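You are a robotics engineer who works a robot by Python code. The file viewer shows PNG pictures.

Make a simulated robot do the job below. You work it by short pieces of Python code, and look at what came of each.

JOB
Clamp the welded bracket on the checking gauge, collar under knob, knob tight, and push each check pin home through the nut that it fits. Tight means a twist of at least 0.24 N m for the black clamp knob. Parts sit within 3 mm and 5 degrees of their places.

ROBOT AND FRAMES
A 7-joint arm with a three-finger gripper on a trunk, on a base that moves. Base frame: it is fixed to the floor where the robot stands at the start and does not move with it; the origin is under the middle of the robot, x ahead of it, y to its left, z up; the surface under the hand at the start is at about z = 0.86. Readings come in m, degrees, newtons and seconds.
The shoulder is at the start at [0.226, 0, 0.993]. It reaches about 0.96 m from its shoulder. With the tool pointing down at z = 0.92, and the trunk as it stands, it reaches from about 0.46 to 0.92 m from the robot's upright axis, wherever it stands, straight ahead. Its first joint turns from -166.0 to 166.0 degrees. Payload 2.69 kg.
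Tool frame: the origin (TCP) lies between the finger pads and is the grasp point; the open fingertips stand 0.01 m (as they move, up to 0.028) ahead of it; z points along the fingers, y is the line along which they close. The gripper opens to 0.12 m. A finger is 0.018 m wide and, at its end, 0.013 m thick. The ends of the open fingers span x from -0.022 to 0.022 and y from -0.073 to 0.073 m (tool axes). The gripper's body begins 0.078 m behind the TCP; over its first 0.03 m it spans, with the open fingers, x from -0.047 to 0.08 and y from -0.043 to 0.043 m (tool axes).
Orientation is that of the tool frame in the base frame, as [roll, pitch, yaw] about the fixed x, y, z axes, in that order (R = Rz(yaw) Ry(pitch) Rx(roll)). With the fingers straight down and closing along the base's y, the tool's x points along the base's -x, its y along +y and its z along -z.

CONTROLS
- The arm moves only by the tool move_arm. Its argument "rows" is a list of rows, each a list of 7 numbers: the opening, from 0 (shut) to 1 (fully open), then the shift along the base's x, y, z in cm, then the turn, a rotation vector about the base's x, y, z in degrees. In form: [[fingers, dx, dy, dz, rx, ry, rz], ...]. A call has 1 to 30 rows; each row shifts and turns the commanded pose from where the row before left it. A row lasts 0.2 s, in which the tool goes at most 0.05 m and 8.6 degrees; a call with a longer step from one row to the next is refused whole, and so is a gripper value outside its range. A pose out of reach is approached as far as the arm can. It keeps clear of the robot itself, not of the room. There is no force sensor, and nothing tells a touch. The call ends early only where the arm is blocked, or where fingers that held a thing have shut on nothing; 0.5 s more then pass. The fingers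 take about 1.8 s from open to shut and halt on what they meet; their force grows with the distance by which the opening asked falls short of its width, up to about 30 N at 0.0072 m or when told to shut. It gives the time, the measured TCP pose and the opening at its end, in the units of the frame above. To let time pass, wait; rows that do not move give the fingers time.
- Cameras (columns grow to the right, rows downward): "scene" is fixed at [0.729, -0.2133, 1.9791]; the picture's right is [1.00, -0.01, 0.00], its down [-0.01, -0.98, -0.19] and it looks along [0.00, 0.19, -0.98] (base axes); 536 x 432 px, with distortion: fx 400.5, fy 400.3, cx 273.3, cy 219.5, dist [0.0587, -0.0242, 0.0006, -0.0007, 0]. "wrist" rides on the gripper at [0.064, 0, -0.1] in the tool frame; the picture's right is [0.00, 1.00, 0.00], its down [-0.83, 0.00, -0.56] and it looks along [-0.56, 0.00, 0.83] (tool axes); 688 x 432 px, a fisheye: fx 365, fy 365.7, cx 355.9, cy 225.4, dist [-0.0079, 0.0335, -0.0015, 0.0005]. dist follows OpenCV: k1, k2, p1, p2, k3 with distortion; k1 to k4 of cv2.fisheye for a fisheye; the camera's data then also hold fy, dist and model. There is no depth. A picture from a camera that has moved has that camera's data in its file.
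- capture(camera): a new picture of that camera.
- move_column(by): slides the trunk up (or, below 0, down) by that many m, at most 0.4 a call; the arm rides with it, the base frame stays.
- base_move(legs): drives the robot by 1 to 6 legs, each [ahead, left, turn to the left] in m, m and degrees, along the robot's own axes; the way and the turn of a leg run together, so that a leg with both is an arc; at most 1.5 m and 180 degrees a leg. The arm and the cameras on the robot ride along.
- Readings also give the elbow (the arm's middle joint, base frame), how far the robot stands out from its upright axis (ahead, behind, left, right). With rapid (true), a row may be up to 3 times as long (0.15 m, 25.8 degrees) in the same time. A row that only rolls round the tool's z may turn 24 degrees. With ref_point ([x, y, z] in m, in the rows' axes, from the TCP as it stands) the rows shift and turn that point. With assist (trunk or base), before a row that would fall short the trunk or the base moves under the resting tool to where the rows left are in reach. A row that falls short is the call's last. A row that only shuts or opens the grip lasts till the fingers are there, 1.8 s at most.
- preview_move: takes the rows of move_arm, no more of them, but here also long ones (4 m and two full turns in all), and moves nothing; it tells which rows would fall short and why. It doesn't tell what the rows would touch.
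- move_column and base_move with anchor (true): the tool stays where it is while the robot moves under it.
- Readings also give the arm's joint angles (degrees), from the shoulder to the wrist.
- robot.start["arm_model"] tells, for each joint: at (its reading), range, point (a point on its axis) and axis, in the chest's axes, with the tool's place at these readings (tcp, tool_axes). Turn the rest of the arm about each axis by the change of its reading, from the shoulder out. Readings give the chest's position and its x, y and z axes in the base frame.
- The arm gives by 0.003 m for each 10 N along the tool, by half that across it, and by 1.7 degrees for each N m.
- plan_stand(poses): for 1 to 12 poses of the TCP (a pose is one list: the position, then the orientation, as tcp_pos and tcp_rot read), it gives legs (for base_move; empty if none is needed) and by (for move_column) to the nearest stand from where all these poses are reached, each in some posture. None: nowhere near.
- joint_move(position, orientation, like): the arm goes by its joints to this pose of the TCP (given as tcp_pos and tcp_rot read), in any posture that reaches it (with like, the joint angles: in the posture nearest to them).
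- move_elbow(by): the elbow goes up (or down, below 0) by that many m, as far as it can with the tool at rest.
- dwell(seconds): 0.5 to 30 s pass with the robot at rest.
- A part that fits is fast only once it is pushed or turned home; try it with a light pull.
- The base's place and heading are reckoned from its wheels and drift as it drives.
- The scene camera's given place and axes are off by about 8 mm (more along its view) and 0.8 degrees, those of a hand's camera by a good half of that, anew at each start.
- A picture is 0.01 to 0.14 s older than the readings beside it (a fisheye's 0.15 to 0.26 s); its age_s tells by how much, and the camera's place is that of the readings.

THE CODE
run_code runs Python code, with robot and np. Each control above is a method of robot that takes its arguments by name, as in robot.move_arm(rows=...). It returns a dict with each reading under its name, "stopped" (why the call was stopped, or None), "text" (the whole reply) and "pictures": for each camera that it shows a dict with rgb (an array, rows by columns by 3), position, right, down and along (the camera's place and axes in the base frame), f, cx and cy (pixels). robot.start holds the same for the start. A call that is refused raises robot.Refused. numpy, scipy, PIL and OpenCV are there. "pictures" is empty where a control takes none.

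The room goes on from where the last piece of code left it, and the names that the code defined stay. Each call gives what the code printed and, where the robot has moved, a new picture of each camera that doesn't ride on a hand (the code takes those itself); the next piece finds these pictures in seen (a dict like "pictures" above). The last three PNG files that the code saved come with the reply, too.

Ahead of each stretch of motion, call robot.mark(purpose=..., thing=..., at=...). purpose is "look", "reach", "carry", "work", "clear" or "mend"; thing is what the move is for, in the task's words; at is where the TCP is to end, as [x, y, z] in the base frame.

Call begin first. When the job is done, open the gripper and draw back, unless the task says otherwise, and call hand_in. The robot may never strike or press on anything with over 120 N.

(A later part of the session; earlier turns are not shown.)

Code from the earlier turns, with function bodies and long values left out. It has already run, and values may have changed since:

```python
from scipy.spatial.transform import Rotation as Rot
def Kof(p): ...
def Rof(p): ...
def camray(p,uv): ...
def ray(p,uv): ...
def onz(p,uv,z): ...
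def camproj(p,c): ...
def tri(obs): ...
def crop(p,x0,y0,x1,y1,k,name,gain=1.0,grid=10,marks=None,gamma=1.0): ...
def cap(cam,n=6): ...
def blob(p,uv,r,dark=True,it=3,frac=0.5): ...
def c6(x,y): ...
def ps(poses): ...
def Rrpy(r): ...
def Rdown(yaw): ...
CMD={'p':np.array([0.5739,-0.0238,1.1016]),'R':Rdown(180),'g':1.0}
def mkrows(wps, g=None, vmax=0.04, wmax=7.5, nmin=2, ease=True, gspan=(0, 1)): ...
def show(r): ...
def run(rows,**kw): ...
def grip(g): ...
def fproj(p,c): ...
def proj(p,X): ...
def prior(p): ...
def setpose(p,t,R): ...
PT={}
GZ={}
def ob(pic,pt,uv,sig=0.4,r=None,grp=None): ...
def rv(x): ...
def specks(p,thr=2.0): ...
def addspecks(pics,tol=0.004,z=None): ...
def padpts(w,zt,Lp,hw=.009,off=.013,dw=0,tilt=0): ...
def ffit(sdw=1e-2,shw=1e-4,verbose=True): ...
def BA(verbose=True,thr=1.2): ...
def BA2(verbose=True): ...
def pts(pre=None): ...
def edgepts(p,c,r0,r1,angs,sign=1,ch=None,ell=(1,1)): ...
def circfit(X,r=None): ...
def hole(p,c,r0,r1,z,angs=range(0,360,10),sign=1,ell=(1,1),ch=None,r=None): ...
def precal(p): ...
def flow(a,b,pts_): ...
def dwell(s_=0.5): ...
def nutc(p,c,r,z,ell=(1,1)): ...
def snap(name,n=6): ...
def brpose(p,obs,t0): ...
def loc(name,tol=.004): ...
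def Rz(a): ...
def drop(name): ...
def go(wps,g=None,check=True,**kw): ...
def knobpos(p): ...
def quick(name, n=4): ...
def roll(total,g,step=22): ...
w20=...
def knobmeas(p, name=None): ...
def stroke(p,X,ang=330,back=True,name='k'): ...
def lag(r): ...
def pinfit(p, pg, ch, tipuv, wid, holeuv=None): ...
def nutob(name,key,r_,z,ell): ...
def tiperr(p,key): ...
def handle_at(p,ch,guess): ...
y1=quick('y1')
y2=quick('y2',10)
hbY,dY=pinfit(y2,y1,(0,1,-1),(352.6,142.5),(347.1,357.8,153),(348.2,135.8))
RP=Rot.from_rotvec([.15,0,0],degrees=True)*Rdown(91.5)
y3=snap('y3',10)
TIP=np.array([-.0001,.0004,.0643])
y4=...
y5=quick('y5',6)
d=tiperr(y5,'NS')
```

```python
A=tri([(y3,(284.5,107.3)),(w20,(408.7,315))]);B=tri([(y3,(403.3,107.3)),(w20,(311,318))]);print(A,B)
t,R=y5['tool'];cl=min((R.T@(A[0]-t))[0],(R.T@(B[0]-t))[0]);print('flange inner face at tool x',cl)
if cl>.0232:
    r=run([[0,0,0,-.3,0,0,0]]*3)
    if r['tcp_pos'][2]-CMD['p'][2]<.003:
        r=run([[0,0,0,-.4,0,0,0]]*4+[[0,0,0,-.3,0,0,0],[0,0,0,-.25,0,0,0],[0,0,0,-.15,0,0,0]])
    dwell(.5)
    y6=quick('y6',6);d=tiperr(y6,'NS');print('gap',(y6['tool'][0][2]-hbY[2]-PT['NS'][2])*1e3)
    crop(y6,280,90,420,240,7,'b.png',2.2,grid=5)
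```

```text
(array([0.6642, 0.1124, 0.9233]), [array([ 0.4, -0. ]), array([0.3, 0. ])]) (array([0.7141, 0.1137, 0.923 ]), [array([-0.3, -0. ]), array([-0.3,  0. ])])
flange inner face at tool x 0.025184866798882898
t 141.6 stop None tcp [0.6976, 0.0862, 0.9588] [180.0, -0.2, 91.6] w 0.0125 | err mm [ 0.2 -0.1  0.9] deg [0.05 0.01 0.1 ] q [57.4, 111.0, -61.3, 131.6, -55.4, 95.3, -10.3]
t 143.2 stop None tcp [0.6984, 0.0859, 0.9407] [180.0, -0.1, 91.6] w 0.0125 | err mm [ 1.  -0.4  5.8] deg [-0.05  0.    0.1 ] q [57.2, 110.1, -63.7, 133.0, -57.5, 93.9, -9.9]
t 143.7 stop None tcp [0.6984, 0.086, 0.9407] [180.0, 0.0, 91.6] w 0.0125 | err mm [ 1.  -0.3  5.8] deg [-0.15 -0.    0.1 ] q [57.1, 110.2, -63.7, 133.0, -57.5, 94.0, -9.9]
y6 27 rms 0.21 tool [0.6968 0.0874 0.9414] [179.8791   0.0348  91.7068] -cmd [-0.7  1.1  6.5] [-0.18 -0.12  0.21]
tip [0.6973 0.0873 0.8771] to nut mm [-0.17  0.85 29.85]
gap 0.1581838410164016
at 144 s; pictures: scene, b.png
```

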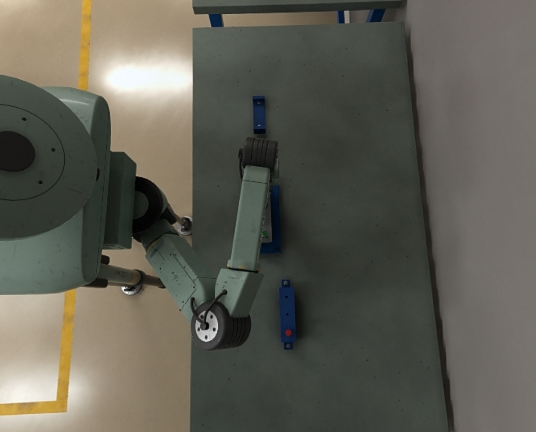

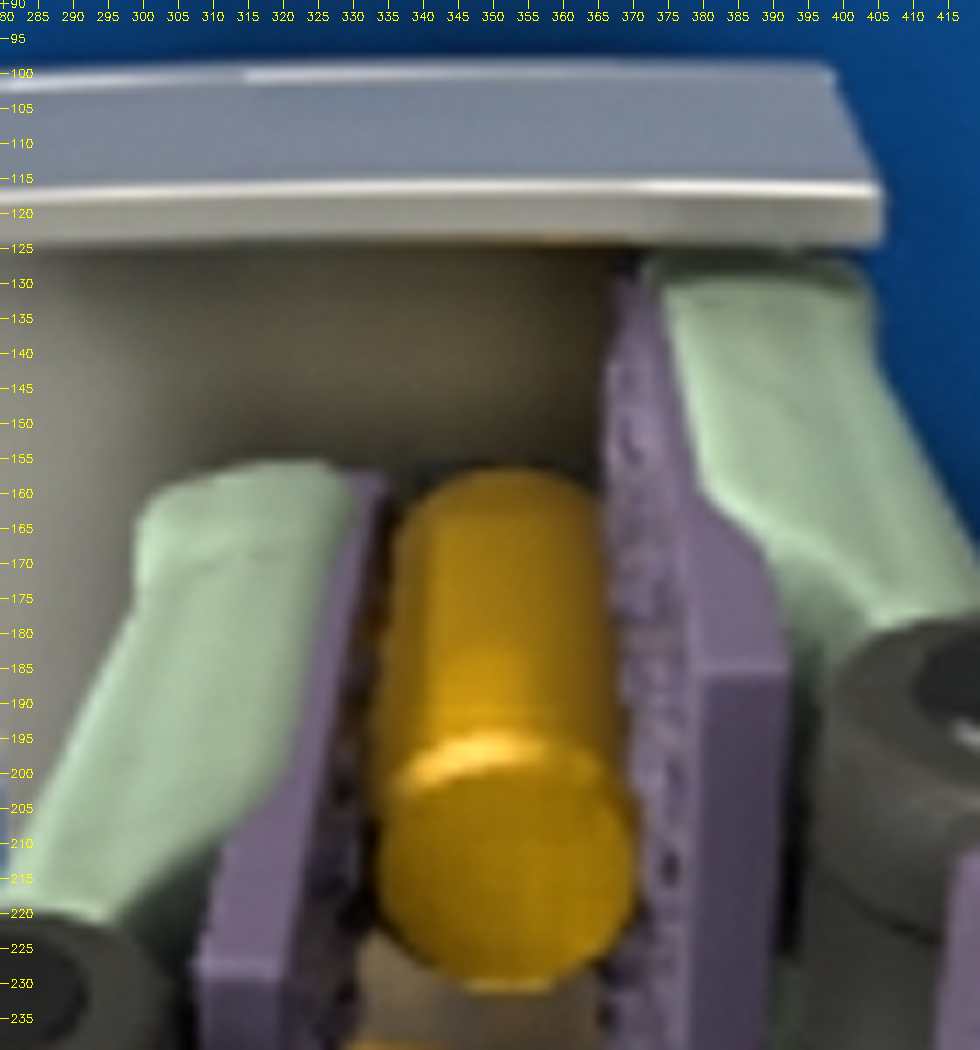

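```python
r=run([[0,0,0,.55,0,0,0],[0,0,0,.37,0,0,0]]);dwell(.5)
y7=quick('y7',6);print('gap',(y7['tool'][0][2]-hbY[2]-PT['NS'][2])*1e3)
crop(y7,280,90,420,240,7,'b.png',2.2,grid=5)
```

```text
t 144.4 stop None tcp [0.6979, 0.0854, 0.9433] [180.0, 0.1, 91.6] w 0.0125 | err mm [ 0.5 -0.9 -0.8] deg [-0.25 -0.    0.1 ] q [57.1, 110.4, -63.3, 132.9, -57.2, 94.2, -9.8]
t 144.9 stop None tcp [0.6979, 0.0854, 0.9434] [180.0, 0.1, 91.6] w 0.0125 | err mm [ 0.5 -0.9 -0.7] deg [-0.25 -0.    0.1 ] q [57.1, 110.5, -63.3, 132.9, -57.2, 94.2, -9.8]
y7 26 rms 0.16 tool [0.6966 0.0878 0.9432] [179.8458   0.085   91.7189] -cmd [-0.9  1.5 -0.9] [-0.23 -0.16  0.22]
gap 1.9442347901207357
at 145 s; pictures: scene, b.png
```

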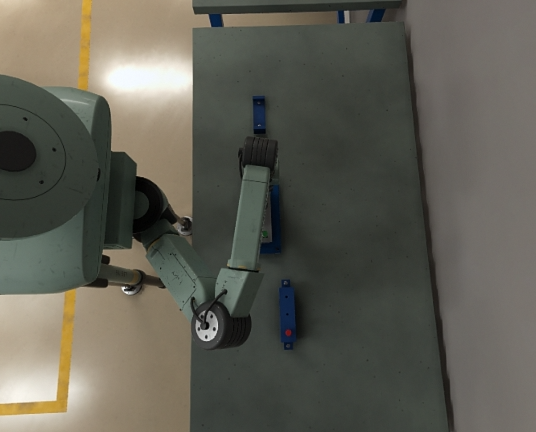

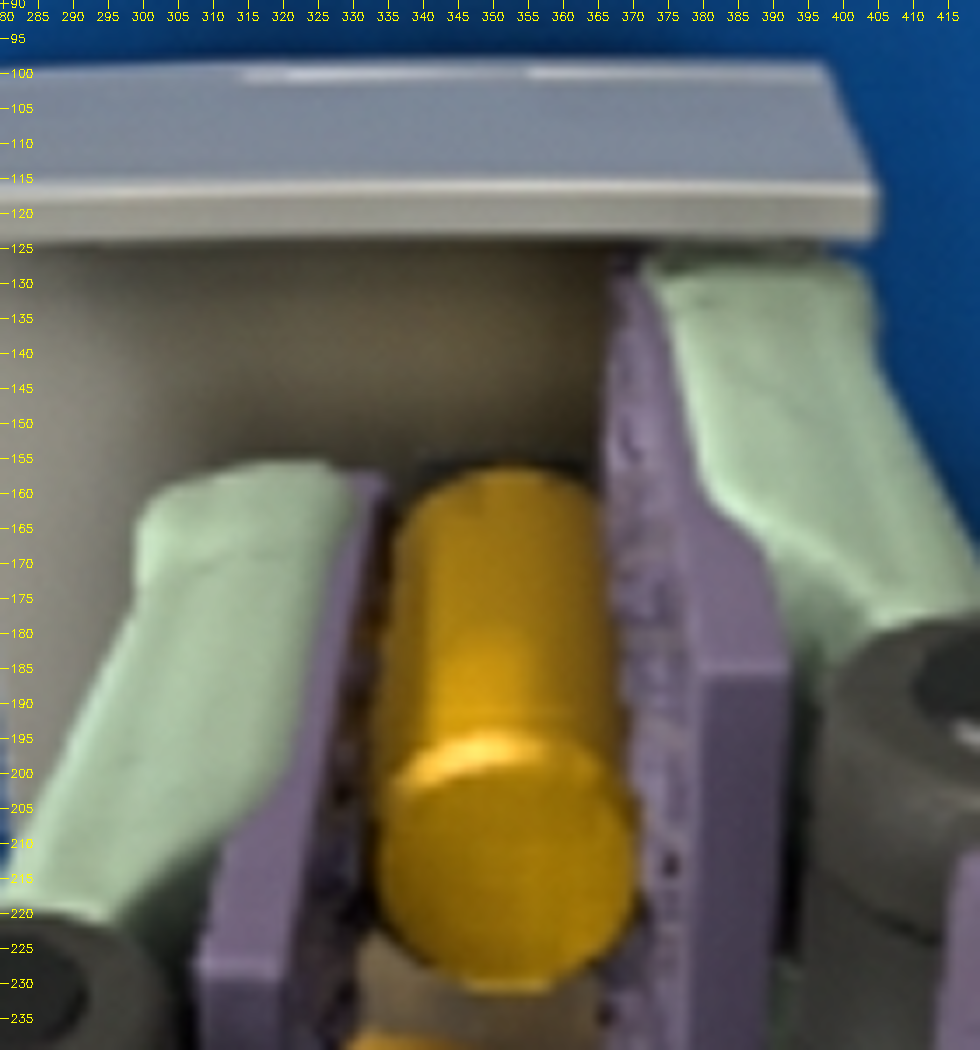

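```python
r=run([[0,0,0,-.4,0,0,0],[0,0,0,-.4,0,0,0],[0,0,0,-.3,0,0,0]]);dwell(.5)
y8=quick('y8',6);gp=(y8['tool'][0][2]-hbY[2]-PT['NS'][2])*1e3;print('gap',gp)
assert abs(gp)<1
robot.mark(purpose='clear',thing='yellow check pin',at=[0.697,0.086,0.978])
r=run([[0,0,0,.72,0,0,0],[.2,0,0,0,0,0,0]])
yr=quick('yr',4);crop(yr,300,105,400,260,6,'c.png',2.2,grid=5)
robot.mark(purpose='reach',thing='red check pin',at=[0.7606,-0.297,0.926])
c=CMD['p'].copy()
rows=mkrows([([c[0],c[1],0.974],None),([0.703,0.066,0.984],None),([0.725,-0.06,0.984],None),([0.757,-0.28,0.967],None),([0.7606,-0.297,0.956],None)],g=.22,vmax=.035)
rows+=[[.22,0,0,-.9,0,0,0],[.21,0,0,-1.1,0,0,0],[.2,0,0,-.7,0,0,0],[.18,0,0,-.35,0,0,0]]
print(np.round(rows,2));tx=robot.preview_move(rows=rows)['text'];assert 'every row' in tx,tx
r=run(rows)
dwell(.5);r0=quick('r0')
hr=handle_at(r0,(1,0,-1),[.7601,-.2951]);print((hr-r0['tool'][0][:2])*1e3)
```

```text
t 145.7 stop None tcp [0.6984, 0.0854, 0.942] [179.7, 0.0, 91.6] w 0.0125 | err mm [ 1.  -0.9  8.9] deg [-0.14 -0.3   0.1 ] q [57.0, 110.3, -63.7, 133.1, -57.7, 93.8, -9.6]
t 146.2 stop None tcp [0.6984, 0.0854, 0.942] [179.6, 0.0, 91.4] w 0.0125 | err mm [ 1.  -0.9  8.9] deg [-0.14 -0.4  -0.1 ] q [57.1, 110.3, -63.6, 133.1, -57.7, 93.8, -9.5]
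y8 28 rms 0.15 tool [0.6965 0.0878 0.9413] [179.613    0.0344  91.5501] -cmd [-0.9  1.6  8.2] [-0.17 -0.39  0.05]
gap 0.09013744794794665
t 147.1 stop None tcp [0.6986, 0.0881, 0.9407] [179.8, 0.1, 91.6] w 0.0237 | err mm [1.2 1.8 0.4] deg [-0.24 -0.2   0.1 ] q [56.9, 110.4, -63.8, 133.0, -57.6, 93.8, -9.6]
yr 28 rms 0.18 tool [0.6979 0.0894 0.9404] [179.7616   0.1244  91.6436] -cmd [0.4 3.1 0.1] [-0.27 -0.24  0.14]
[[ 0.2   0.    0.    1.65  0.    0.    0.  ]
 [ 0.2   0.38 -1.37  2.4   0.    0.    0.  ]
 [ 0.2   0.62 -3.16  0.32  0.    0.    0.  ]
 [ 0.21  0.57 -3.25  0.    0.    0.    0.  ]
 [ 0.21  0.57 -3.25  0.    0.    0.    0.  ]
 [ 0.21  0.57 -3.25  0.    0.    0.    0.  ]
 [ 0.21  0.48 -3.25 -0.22  0.    0.    0.  ]
 [ 0.21  0.47 -3.25 -0.25  0.    0.    0.  ]
 [ 0.21  0.47 -3.25 -0.25  0.    0.    0.  ]
 [ 0.21  0.47 -3.25 -0.25  0.    0.    0.  ]
 [ 0.22  0.47 -3.25 -0.25  0.    0.    0.  ]
 [ 0.22  0.47 -3.25 -0.25  0.    0.    0.  ]
 [ 0.22  0.49 -3.19 -0.44  0.    0.    0.  ]
 [ 0.22  0.29 -1.36 -0.88  0.    0.    0.  ]
 [ 0.22  0.    0.   -0.9   0.    0.    0.  ]
 [ 0.21  0.    0.   -1.1   0.    0.    0.  ]
 [ 0.2   0.    0.   -0.7   0.    0.    0.  ]
 [ 0.18  0.    0.   -0.35  0.    0.    0.  ]]
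t 151.3 stop None tcp [0.7631, -0.2973, 0.927] [179.9, 0.0, 91.6] w 0.0213 | err mm [ 2.5 -0.3  1.5] deg [-0.15 -0.1   0.1 ] q [95.8, 105.4, -76.2, 106.1, -71.2, 98.4, -77.9]
t 151.8 stop None tcp [0.763, -0.2973, 0.9271] [179.9, 0.0, 91.6] w 0.0213 | err mm [ 2.4 -0.3  1.6] deg [-0.15 -0.1   0.1 ] q [95.8, 105.4, -76.2, 106.1, -71.2, 98.4, -77.9]
r0 23 rms 0.29 tool [ 0.7612 -0.2952  0.9261] [179.8926   0.0071  91.5691] -cmd [0.6 1.8 0.6] [-0.15 -0.11  0.07]
handle [ 0.7602 -0.2956  0.8911] [ 0.7604 -0.2958  0.9229] 7.414260047802724e-05 7.209233486233507e-05
[-0.9141 -0.4798]
at 152 s; pictures: scene, c.png, a.png
```

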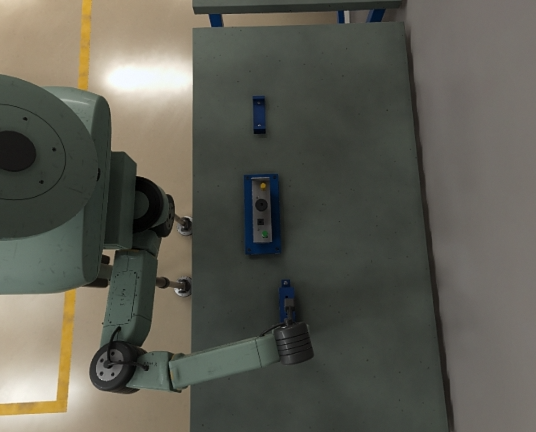

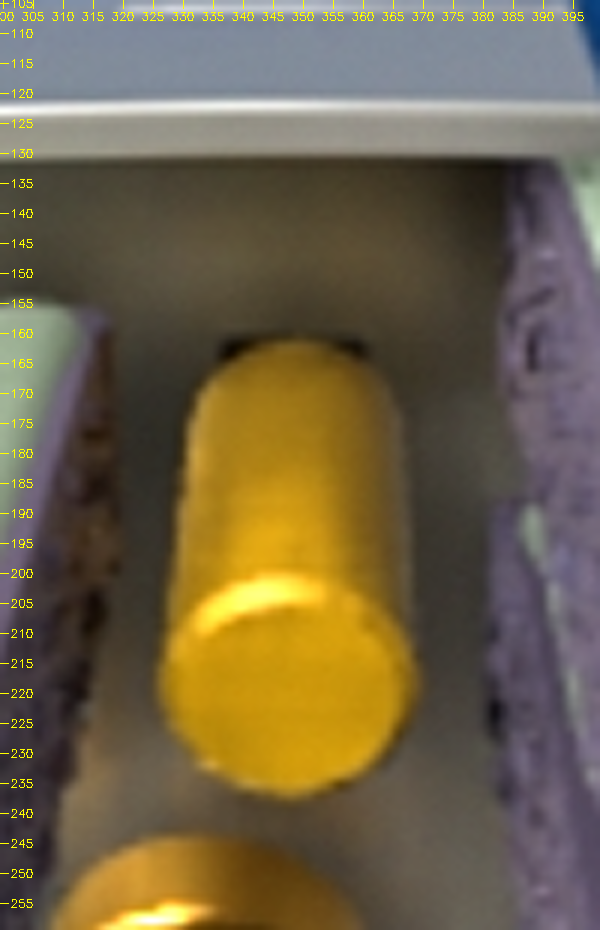

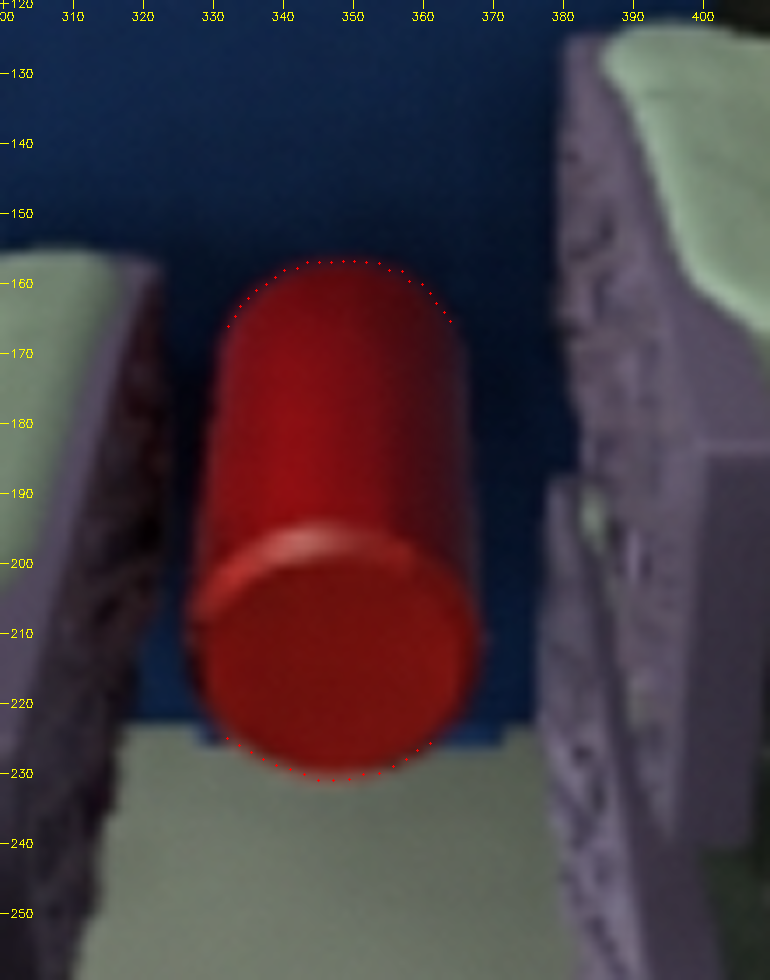

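```python
r=run([[.15,-.14,-.03,0,0,0,0],[0,0,0,0,0,0,0]])
r1=quick('r1');assert .011<r['grip_width']<.014
robot.mark(purpose='carry',thing='red check pin',at=[0.689,-0.007,0.98])
r=run([[0,0,0,.6,0,0,0],[0,0,0,1.1,0,0,0],[0,0,0,1.2,0,0,0],[0,0,0,1.1,0,0,0],[0,0,0,.6,0,0,0]])
r2=quick('r2',8);crop(r2,330,115,375,170,16,'c.png',2.5,grid=5)
RP=Rot.from_rotvec([.15,.1,0],degrees=True)*Rdown(91.5)
r=go([([0.757,-0.275,0.982],None),([0.733,-0.04,0.986],RP),([0.715,-0.012,0.986],None),([0.695,-0.007,0.984],None),([0.6897,-0.0068,0.98],None)],vmax=.035)
dwell(.5)
r3=snap('r3',10);loc('r3')
hz=r1['tool'][0][2]-GZ['rack']
TIP=np.array([-.0001,.0005,hz+.03]);print(TIP)
tiperr(r3,'NL')
crop(r3,0,0,688,432,2,'a.png',1.5,grid=20)
crop(r3,325,105,380,175,14,'b.png',2.5,grid=5,marks=proj(r3,[PT['NL'],r3['tool'][0]+r3['tool'][1]@TIP]))
```

```text
t 152.7 stop None tcp [0.7599, -0.2962, 0.9271] [179.9, 0.0, 91.6] w 0.0125 | err mm [0.7 1.1 1.6] deg [-0.15 -0.1   0.1 ] q [96.1, 105.3, -76.0, 106.5, -71.1, 98.4, -77.9]
r1 23 rms 0.26 tool [ 0.7592 -0.2951  0.9261] [179.8536   0.002   91.5622] -cmd [-0.   2.2  0.6] [-0.15 -0.15  0.06]
t 154.0 stop None tcp [0.7621, -0.2964, 0.9718] [179.9, 0.0, 91.6] w 0.0125 | err mm [2.9 0.9 0.3] deg [-0.15 -0.1   0.1 ] q [95.3, 108.5, -72.3, 102.6, -67.5, 102.1, -78.9]
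r2 28 rms 0.21 tool [ 0.7598 -0.2948  0.967 ] [179.8288   0.0056  91.5183] -cmd [ 0.6  2.5 -4.5] [-0.15 -0.17  0.02]
t 156.7 stop None tcp [0.6888, -0.0048, 0.98] [179.9, 0.0, 91.6] w 0.0125 | err mm [-0.9  2.   0. ] deg [-0.15 -0.2   0.1 ] q [77.5, 112.1, -56.0, 132.4, -50.9, 97.4, -27.2]
t 157.2 stop None tcp [0.6891, -0.0049, 0.9799] [179.9, 0.0, 91.6] w 0.0125 | err mm [-0.6  1.9 -0.1] deg [-0.15 -0.2   0.1 ] q [77.4, 112.1, -56.1, 132.3, -50.9, 97.4, -27.2]
r3 34 rms 0.13 d mm [-0.1 -1.  -0.2] deg [-0.05 -0.02 -0.08] tool-cmd [-2.4  2.2 -1. ] [-0.13 -0.23  0.12]
he mm [-0.8  1.9  1.7] +- [0.2 0.2 1. ] deg [ 0.12 -0.07 -0.32] +- [0.04 0.05 0.1 ]
{'bolt': (0.8711, 0.0011), 'gtop': (0.8994, 0.001), 'plate0': (0.8802, 0.001), 'rack': (0.8912, 0.0011), 'table': (0.8576, 0.001)} {1: array([-0.0011,  0.0018, -0.    ,  0.0005, -0.0005,  0.0005])}
bad []
[-0.0001  0.0005  0.0649]
tip [ 0.688  -0.0046  0.9141] to nut mm [ 0.72 -0.91 -3.86]
at 157 s; pictures: scene, c.png, a.png, b.png
```

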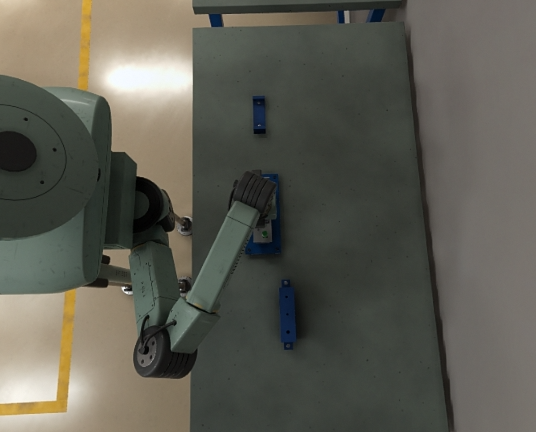

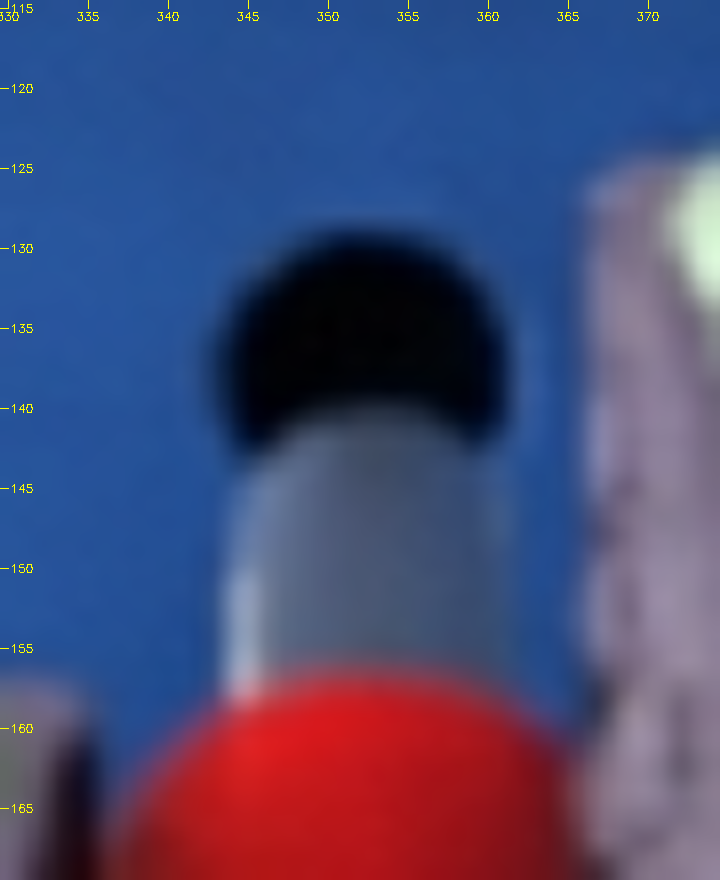

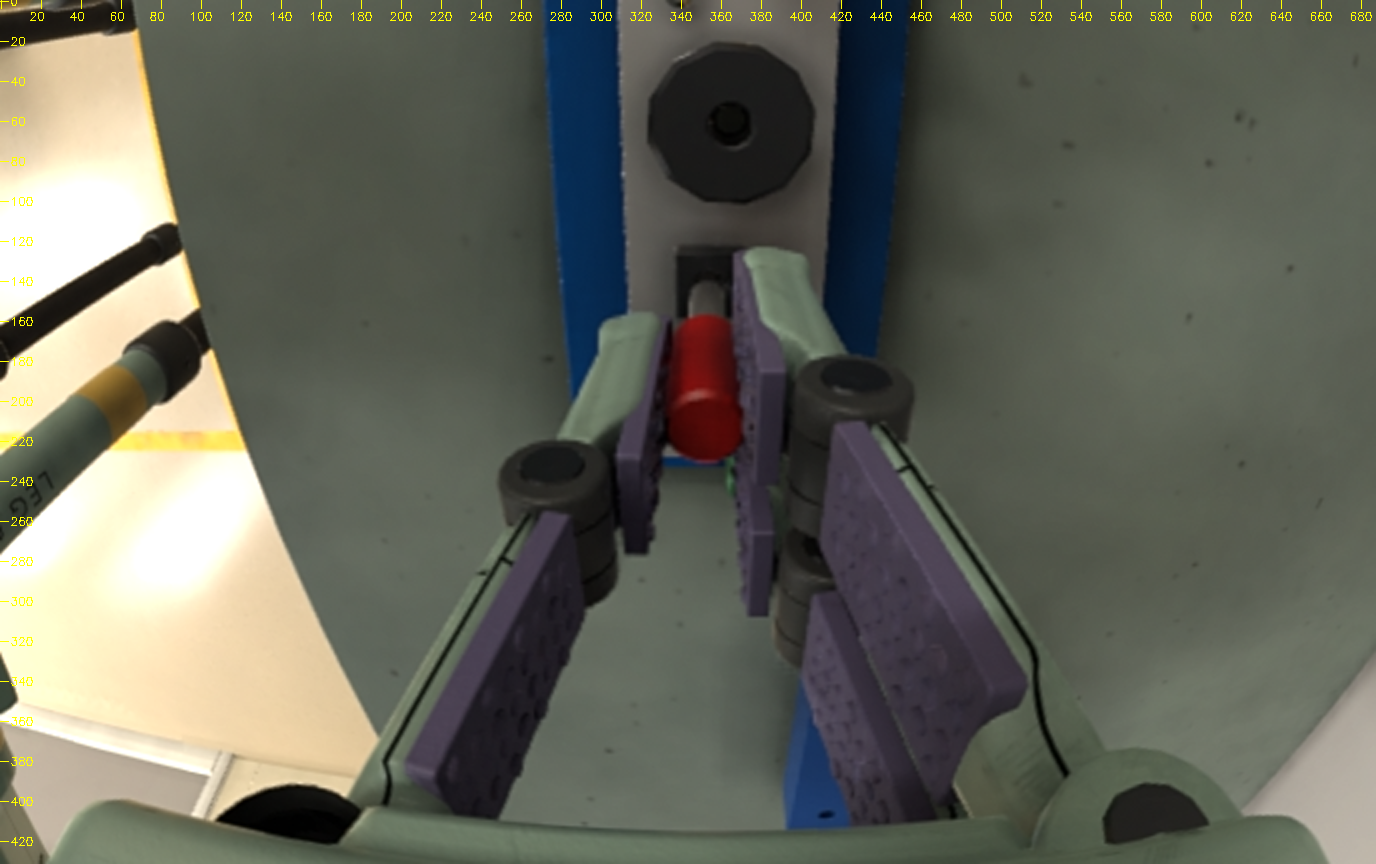

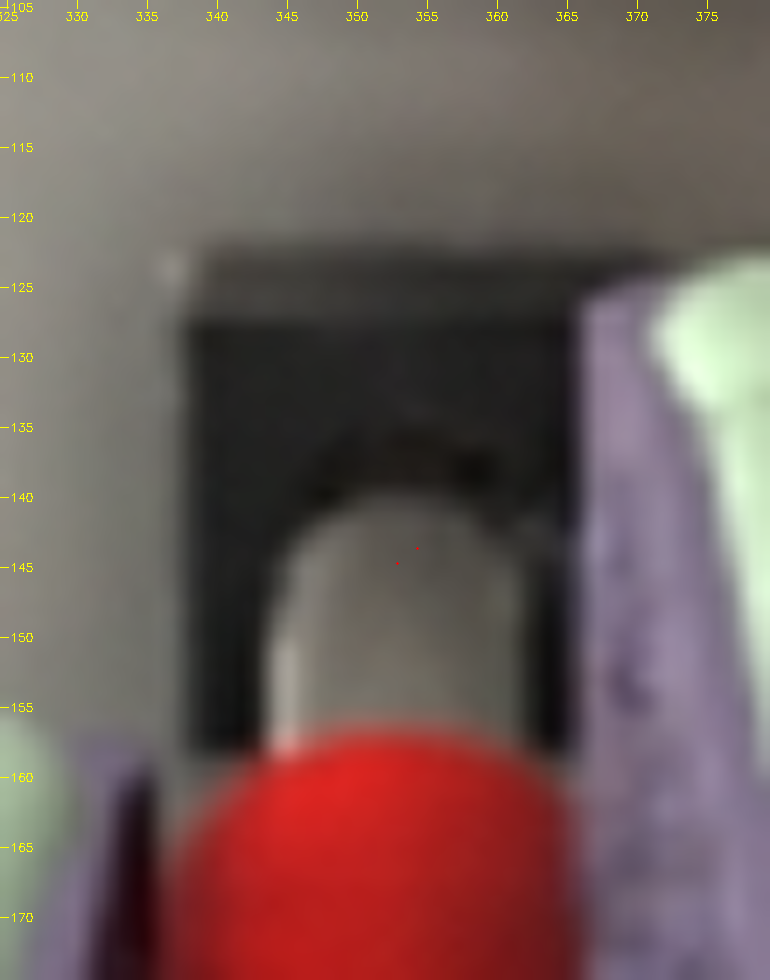

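```python
TIP=np.array([-.0003,.0005,hz+.03])
robot.mark(purpose='work',thing='red check pin',at=[0.69,-0.007,0.945])
r=run([[0,.06,-.07,-.15,0,0,0]]);dwell(.5)
r4=quick('r4',6);d=tiperr(r4,'NL')
assert np.linalg.norm(d[:2])<.0015 and d[2]<-.0005
r=run([[0,float(d[0]*80),float(d[1]*80),-.08,0,0,0],[0,0,0,-.2,0,0,0],[0,0,0,-.2,0,0,0],[0,0,0,-.25,0,0,0]]);dwell(.5)
r5=quick('r5',6);d=tiperr(r5,'NL')
crop(r5,315,105,390,240,8,'b.png',2.2,grid=5,marks=proj(r5,[PT['NL'],r5['tool'][0]+r5['tool'][1]@TIP]))
```

```text
t 157.8 stop None tcp [0.691, -0.007, 0.9781] [-179.9, 0.0, 91.5] w 0.0125 | err mm [ 0.7  0.5 -0.4] deg [-0.15 -0.    0.  ] q [77.4, 111.9, -56.4, 132.3, -51.2, 97.3, -27.4]
t 158.3 stop None tcp [0.6901, -0.0066, 0.9783] [180.0, 0.0, 91.5] w 0.0125 | err mm [-0.2  0.9 -0.2] deg [-0.15 -0.1  -0.  ] q [77.4, 112.0, -56.4, 132.3, -51.2, 97.3, -27.3]
r4 34 rms 0.11 tool [ 0.6888 -0.0051  0.9774] [179.8572   0.0046  91.6326] -cmd [-1.5  2.4 -1.1] [-0.15 -0.24  0.13]
tip [ 0.6894 -0.0054  0.9125] to nut mm [-0.77 -0.14 -2.34]
t 159.4 stop None tcp [0.6899, -0.0055, 0.9715] [-179.9, -0.1, 91.5] w 0.0125 | err mm [0.2 2.1 0.3] deg [-0.05  0.    0.  ] q [77.5, 111.5, -57.1, 132.9, -51.8, 96.8, -27.3]
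t 159.9 stop None tcp [0.6899, -0.0055, 0.9714] [-179.9, -0.1, 91.5] w 0.0125 | err mm [0.2 2.1 0.2] deg [-0.05  0.    0.  ] q [77.5, 111.5, -57.1, 132.9, -51.8, 96.8, -27.3]
r5 39 rms 0.14 tool [ 0.6886 -0.0057  0.9714] [179.9731  -0.1412  91.6312] -cmd [-1.1  1.9  0.2] [-0.01 -0.12  0.13]
tip [ 0.6891 -0.0059  0.9065] to nut mm [-0.41  0.3   3.74]
at 160 s; pictures: scene, b.png
```

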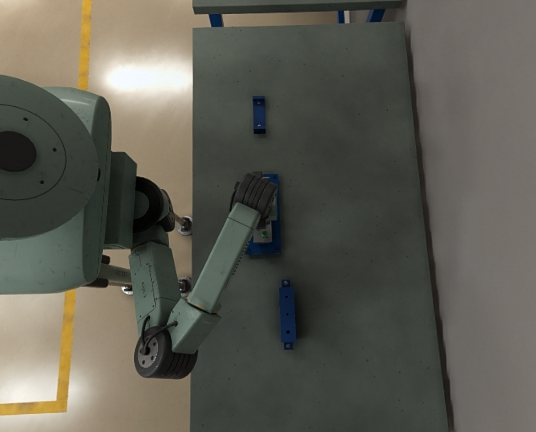

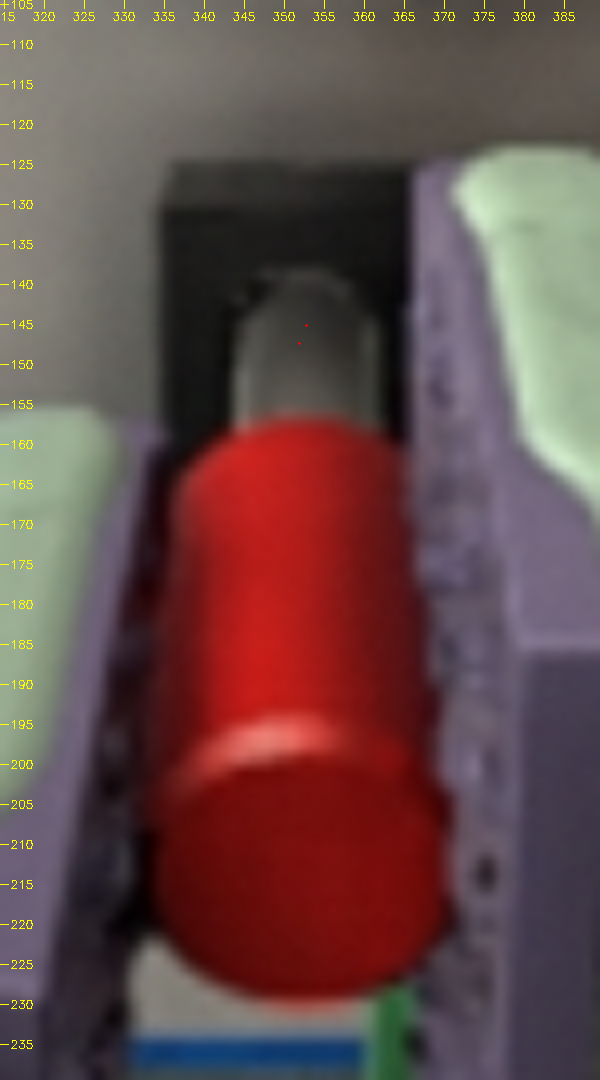

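```python
r=run([[0,-.02,0,-.3,0,0,0],[0,0,0,-.35,0,0,0],[0,0,0,-.35,0,0,0]])
if r['tcp_pos'][2]-CMD['p'][2]<.003:
    r=run([[0,0,0,-.4,0,0,0]]*4+[[0,0,0,-.35,0,0,0],[0,0,0,-.25,0,0,0],[0,0,0,-.15,0,0,0]])
dwell(.5)
r6=quick('r6',6);d=tiperr(r6,'NL');print('gap',(r6['tool'][0][2]-hz-PT['NL'][2])*1e3)
crop(r6,280,70,420,260,6,'b.png',2.2,grid=5)
```

```text
t 160.7 stop None tcp [0.6892, -0.0069, 0.9616] [180.0, -0.4, 91.5] w 0.0125 | err mm [-0.3  0.7  0.4] deg [ 0.25 -0.09 -0.  ] q [77.5, 110.7, -58.4, 134.0, -53.0, 95.9, -27.1]
t 162.3 stop None tcp [0.6888, -0.007, 0.9456] [179.9, -0.2, 91.5] w 0.0125 | err mm [-0.7  0.6  7.9] deg [ 0.05 -0.19 -0.  ] q [77.5, 109.8, -60.5, 135.8, -55.2, 94.4, -26.6]
t 162.8 stop None tcp [0.6888, -0.007, 0.9456] [179.9, -0.2, 91.5] w 0.0125 | err mm [-0.7  0.6  7.9] deg [ 0.05 -0.19 -0.  ] q [77.5, 109.8, -60.5, 135.8, -55.2, 94.4, -26.5]
r6 32 rms 0.16 tool [ 0.6883 -0.0057  0.9449] [179.8006  -0.2208  91.6096] -cmd [-1.2  1.9  7.2] [ 0.08 -0.29  0.11]
tip [ 0.689  -0.0057  0.88  ] to nut mm [-0.35  0.19 30.19]
gap -0.19521060052007932
at 163 s; pictures: scene, b.png
```

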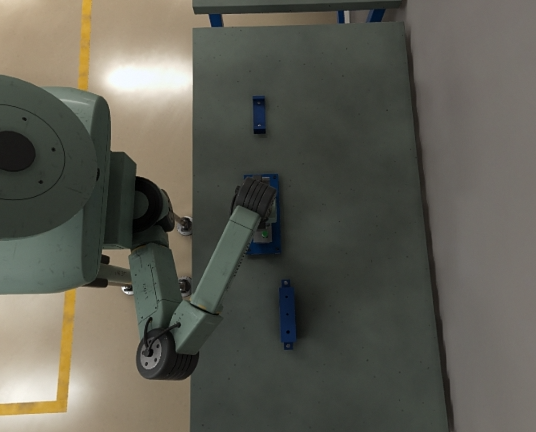

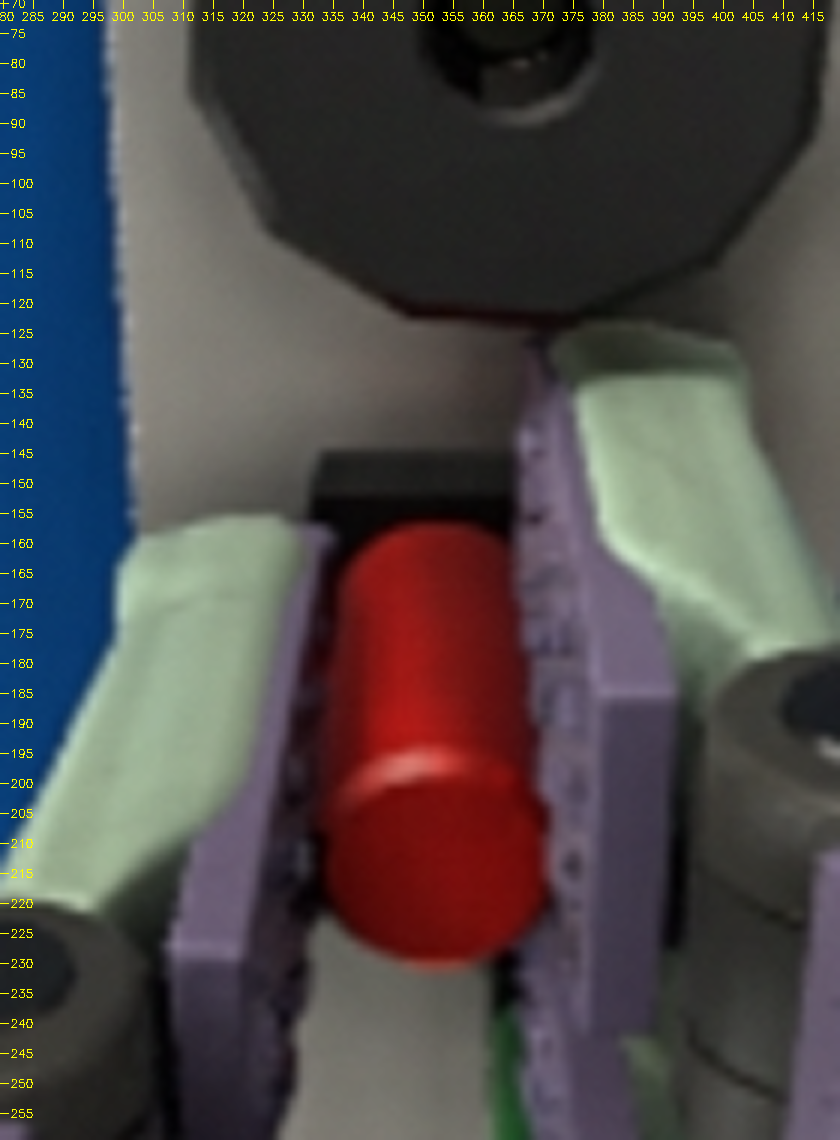

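```python
r=run([[0,0,0,.6,0,0,0],[0,0,0,.37,0,0,0]]);dwell(.5)
r7=quick('r7',6);gp=(r7['tool'][0][2]-hz-PT['NL'][2])*1e3;print('gap',gp)
if gp>.3:
    r=run([[0,0,0,-.4,0,0,0],[0,0,0,-.35,0,0,0],[0,0,0,-.22,0,0,0]]);dwell(.5)
    r8=quick('r8',6);print('gap',(r8['tool'][0][2]-hz-PT['NL'][2])*1e3)
```

```text
t 163.6 stop None tcp [0.6903, -0.0059, 0.9459] [-179.6, -0.1, 91.6] w 0.0125 | err mm [ 0.8  1.7 -1.5] deg [-0.06  0.3   0.1 ] q [77.3, 110.0, -60.4, 135.3, -54.6, 94.8, -26.7]
t 164.1 stop None tcp [0.6903, -0.0059, 0.9461] [-179.6, -0.1, 91.6] w 0.0125 | err mm [ 0.8  1.7 -1.3] deg [-0.06  0.3   0.1 ] q [77.3, 110.0, -60.4, 135.3, -54.6, 94.8, -26.7]
r7 35 rms 0.15 tool [ 0.6888 -0.0057  0.9461] [-179.6209   -0.1882   91.6644] -cmd [-0.7  1.9 -1.3] [0.03 0.28 0.17]
gap 1.0228384378171418
t 164.9 stop None tcp [0.6892, -0.008, 0.9453] [180.0, -0.1, 91.6] w 0.0125 | err mm [-0.3 -0.4  7.6] deg [-0.05 -0.1   0.1 ] q [77.4, 109.8, -60.5, 135.8, -55.2, 94.4, -26.5]
t 165.4 stop None tcp [0.6892, -0.008, 0.9453] [180.0, -0.1, 91.6] w 0.0125 | err mm [-0.3 -0.4  7.6] deg [-0.05 -0.1   0.1 ] q [77.4, 109.8, -60.5, 135.7, -55.2, 94.5, -26.5]
r8 36 rms 0.15 tool [ 0.6884 -0.0057  0.9449] [179.8304  -0.2055  91.5905] -cmd [-1.1  1.9  7.2] [ 0.06 -0.26  0.09]
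gap -0.19178417919607504
at 165 s; pictures: scene
```

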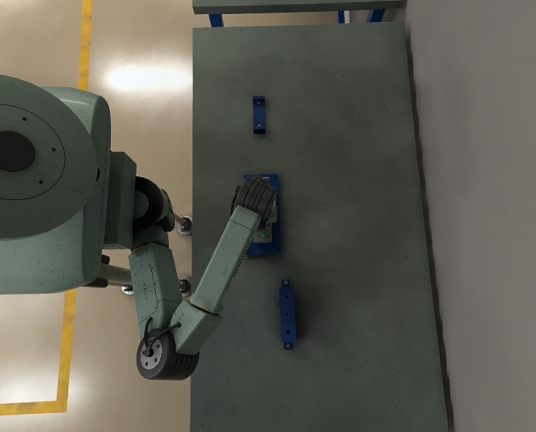

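```python
robot.mark(purpose='clear',thing='red check pin',at=[0.675,0.10,1.04])
r=run([[0,0,0,.65,0,0,0],[.2,0,0,0,0,0,0]])
c=CMD['p'].copy()
r=go([([c[0],c[1],0.985],None),([0.675,0.10,1.04],None)],g=.6,gspan=(.3,1),vmax=.03)
dwell(.5)
f1=quick('f1',10)
tops={'green':PT['NM']+[0,0,.0318],'red':PT['NL']+[0,0,.0318],'yellow':PT['NS']+[0,0,.0318],'knob':np.r_[PT['stud'][:2],.9306]}
crop(f1,0,0,688,432,2,'a.png',1.5,grid=20)
crop(f1,300,110,440,330,6,'b.png',1.8,marks=proj(f1,list(tops.values())))
sf=cap('scene',4);crop(sf,225,160,315,365,5,'c.png',1.6)
```

```text
t 166.1 stop None tcp [0.6901, -0.008, 0.9452] [-179.9, -0.1, 91.5] w 0.024 | err mm [ 0.6 -0.4  1. ] deg [-0.05  0.    0.  ] q [77.5, 109.7, -60.5, 135.7, -55.2, 94.6, -26.6]
t 167.9 stop None tcp [0.6753, 0.1008, 1.0402] [180.0, 0.0, 91.5] w 0.072 | err mm [0.3 0.8 0.2] deg [-0.15 -0.1  -0.  ] q [55.4, 117.2, -51.3, 124.0, -45.2, 102.0, -8.4]
t 168.4 stop None tcp [0.6753, 0.1003, 1.0397] [180.0, -0.1, 91.5] w 0.072 | err mm [ 0.3  0.3 -0.3] deg [-0.05 -0.1  -0.  ] q [55.5, 117.1, -51.3, 124.1, -45.3, 101.9, -8.5]
f1 37 rms 0.17 tool [0.6746 0.1009 1.0395] [179.958    0.0395  91.6663] -cmd [-0.4  0.9 -0.5] [-0.19 -0.14  0.17]
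at 168 s; pictures: scene, a.png, b.png, c.png
```

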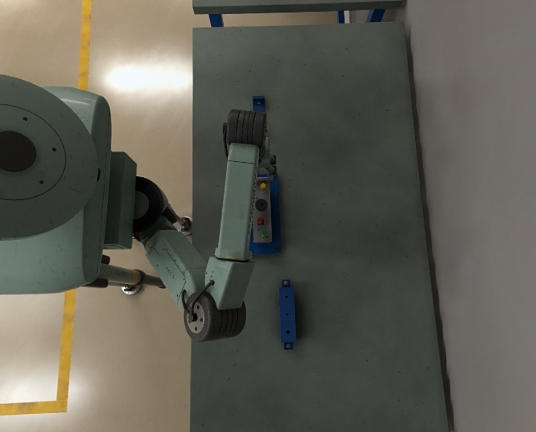

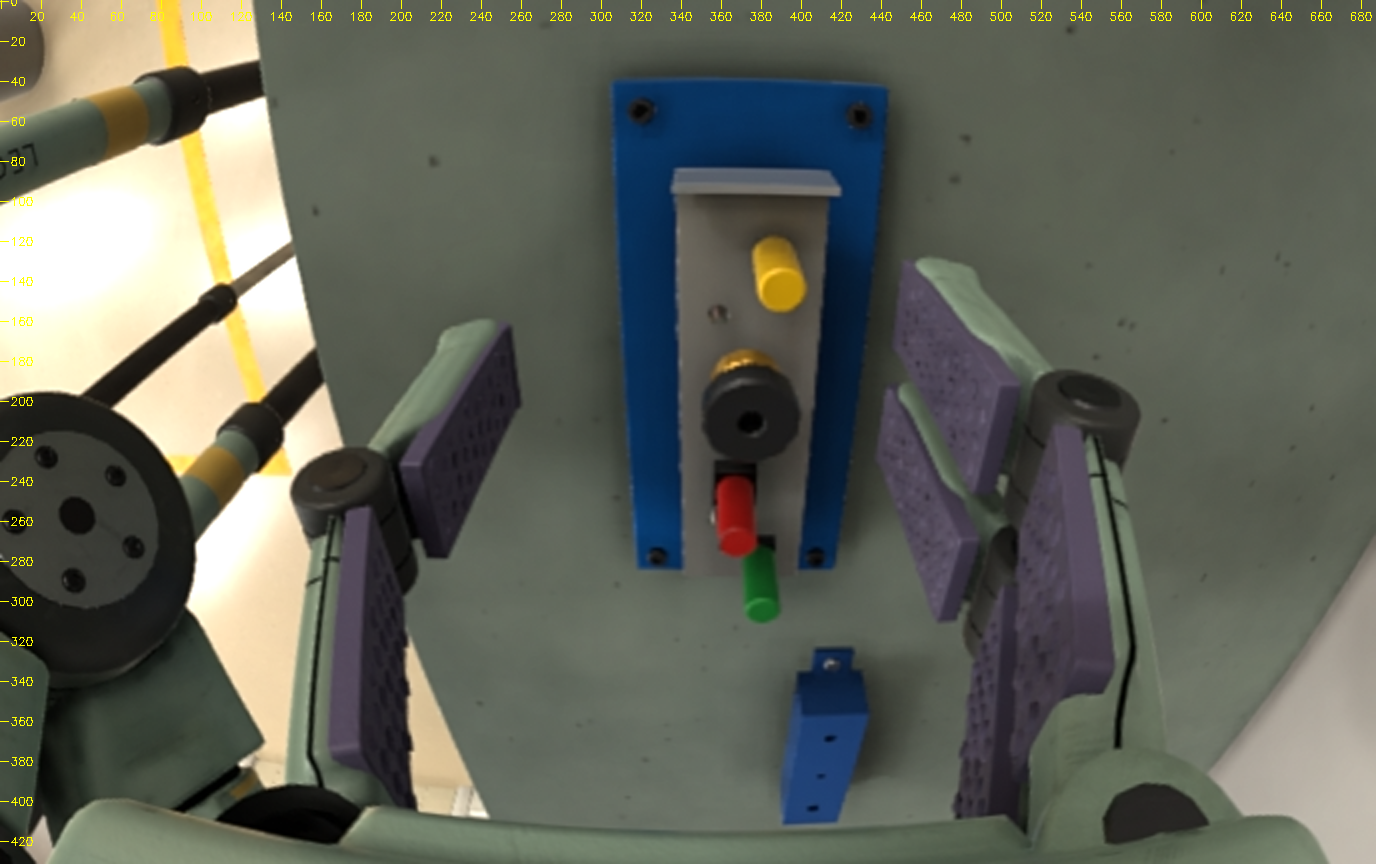

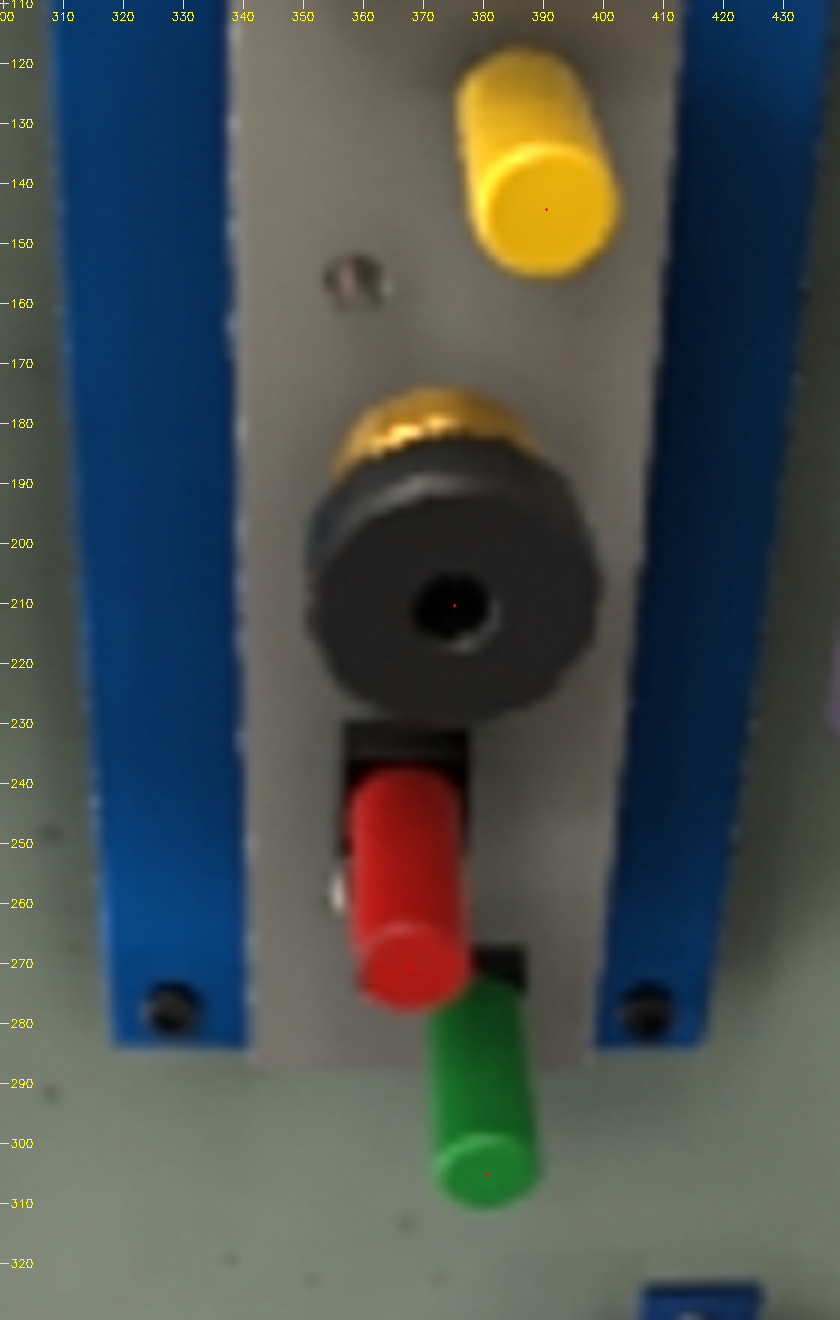

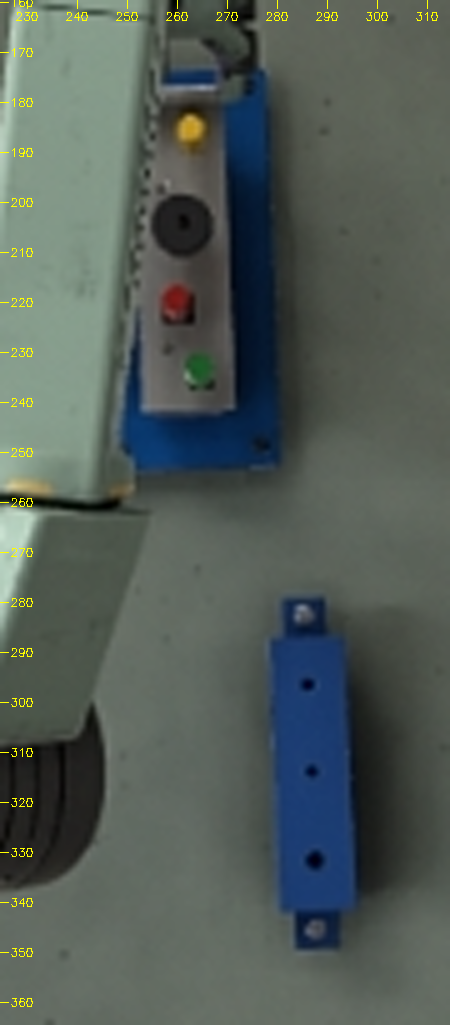

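Request:
hand_in()

```text
Handed in.
```

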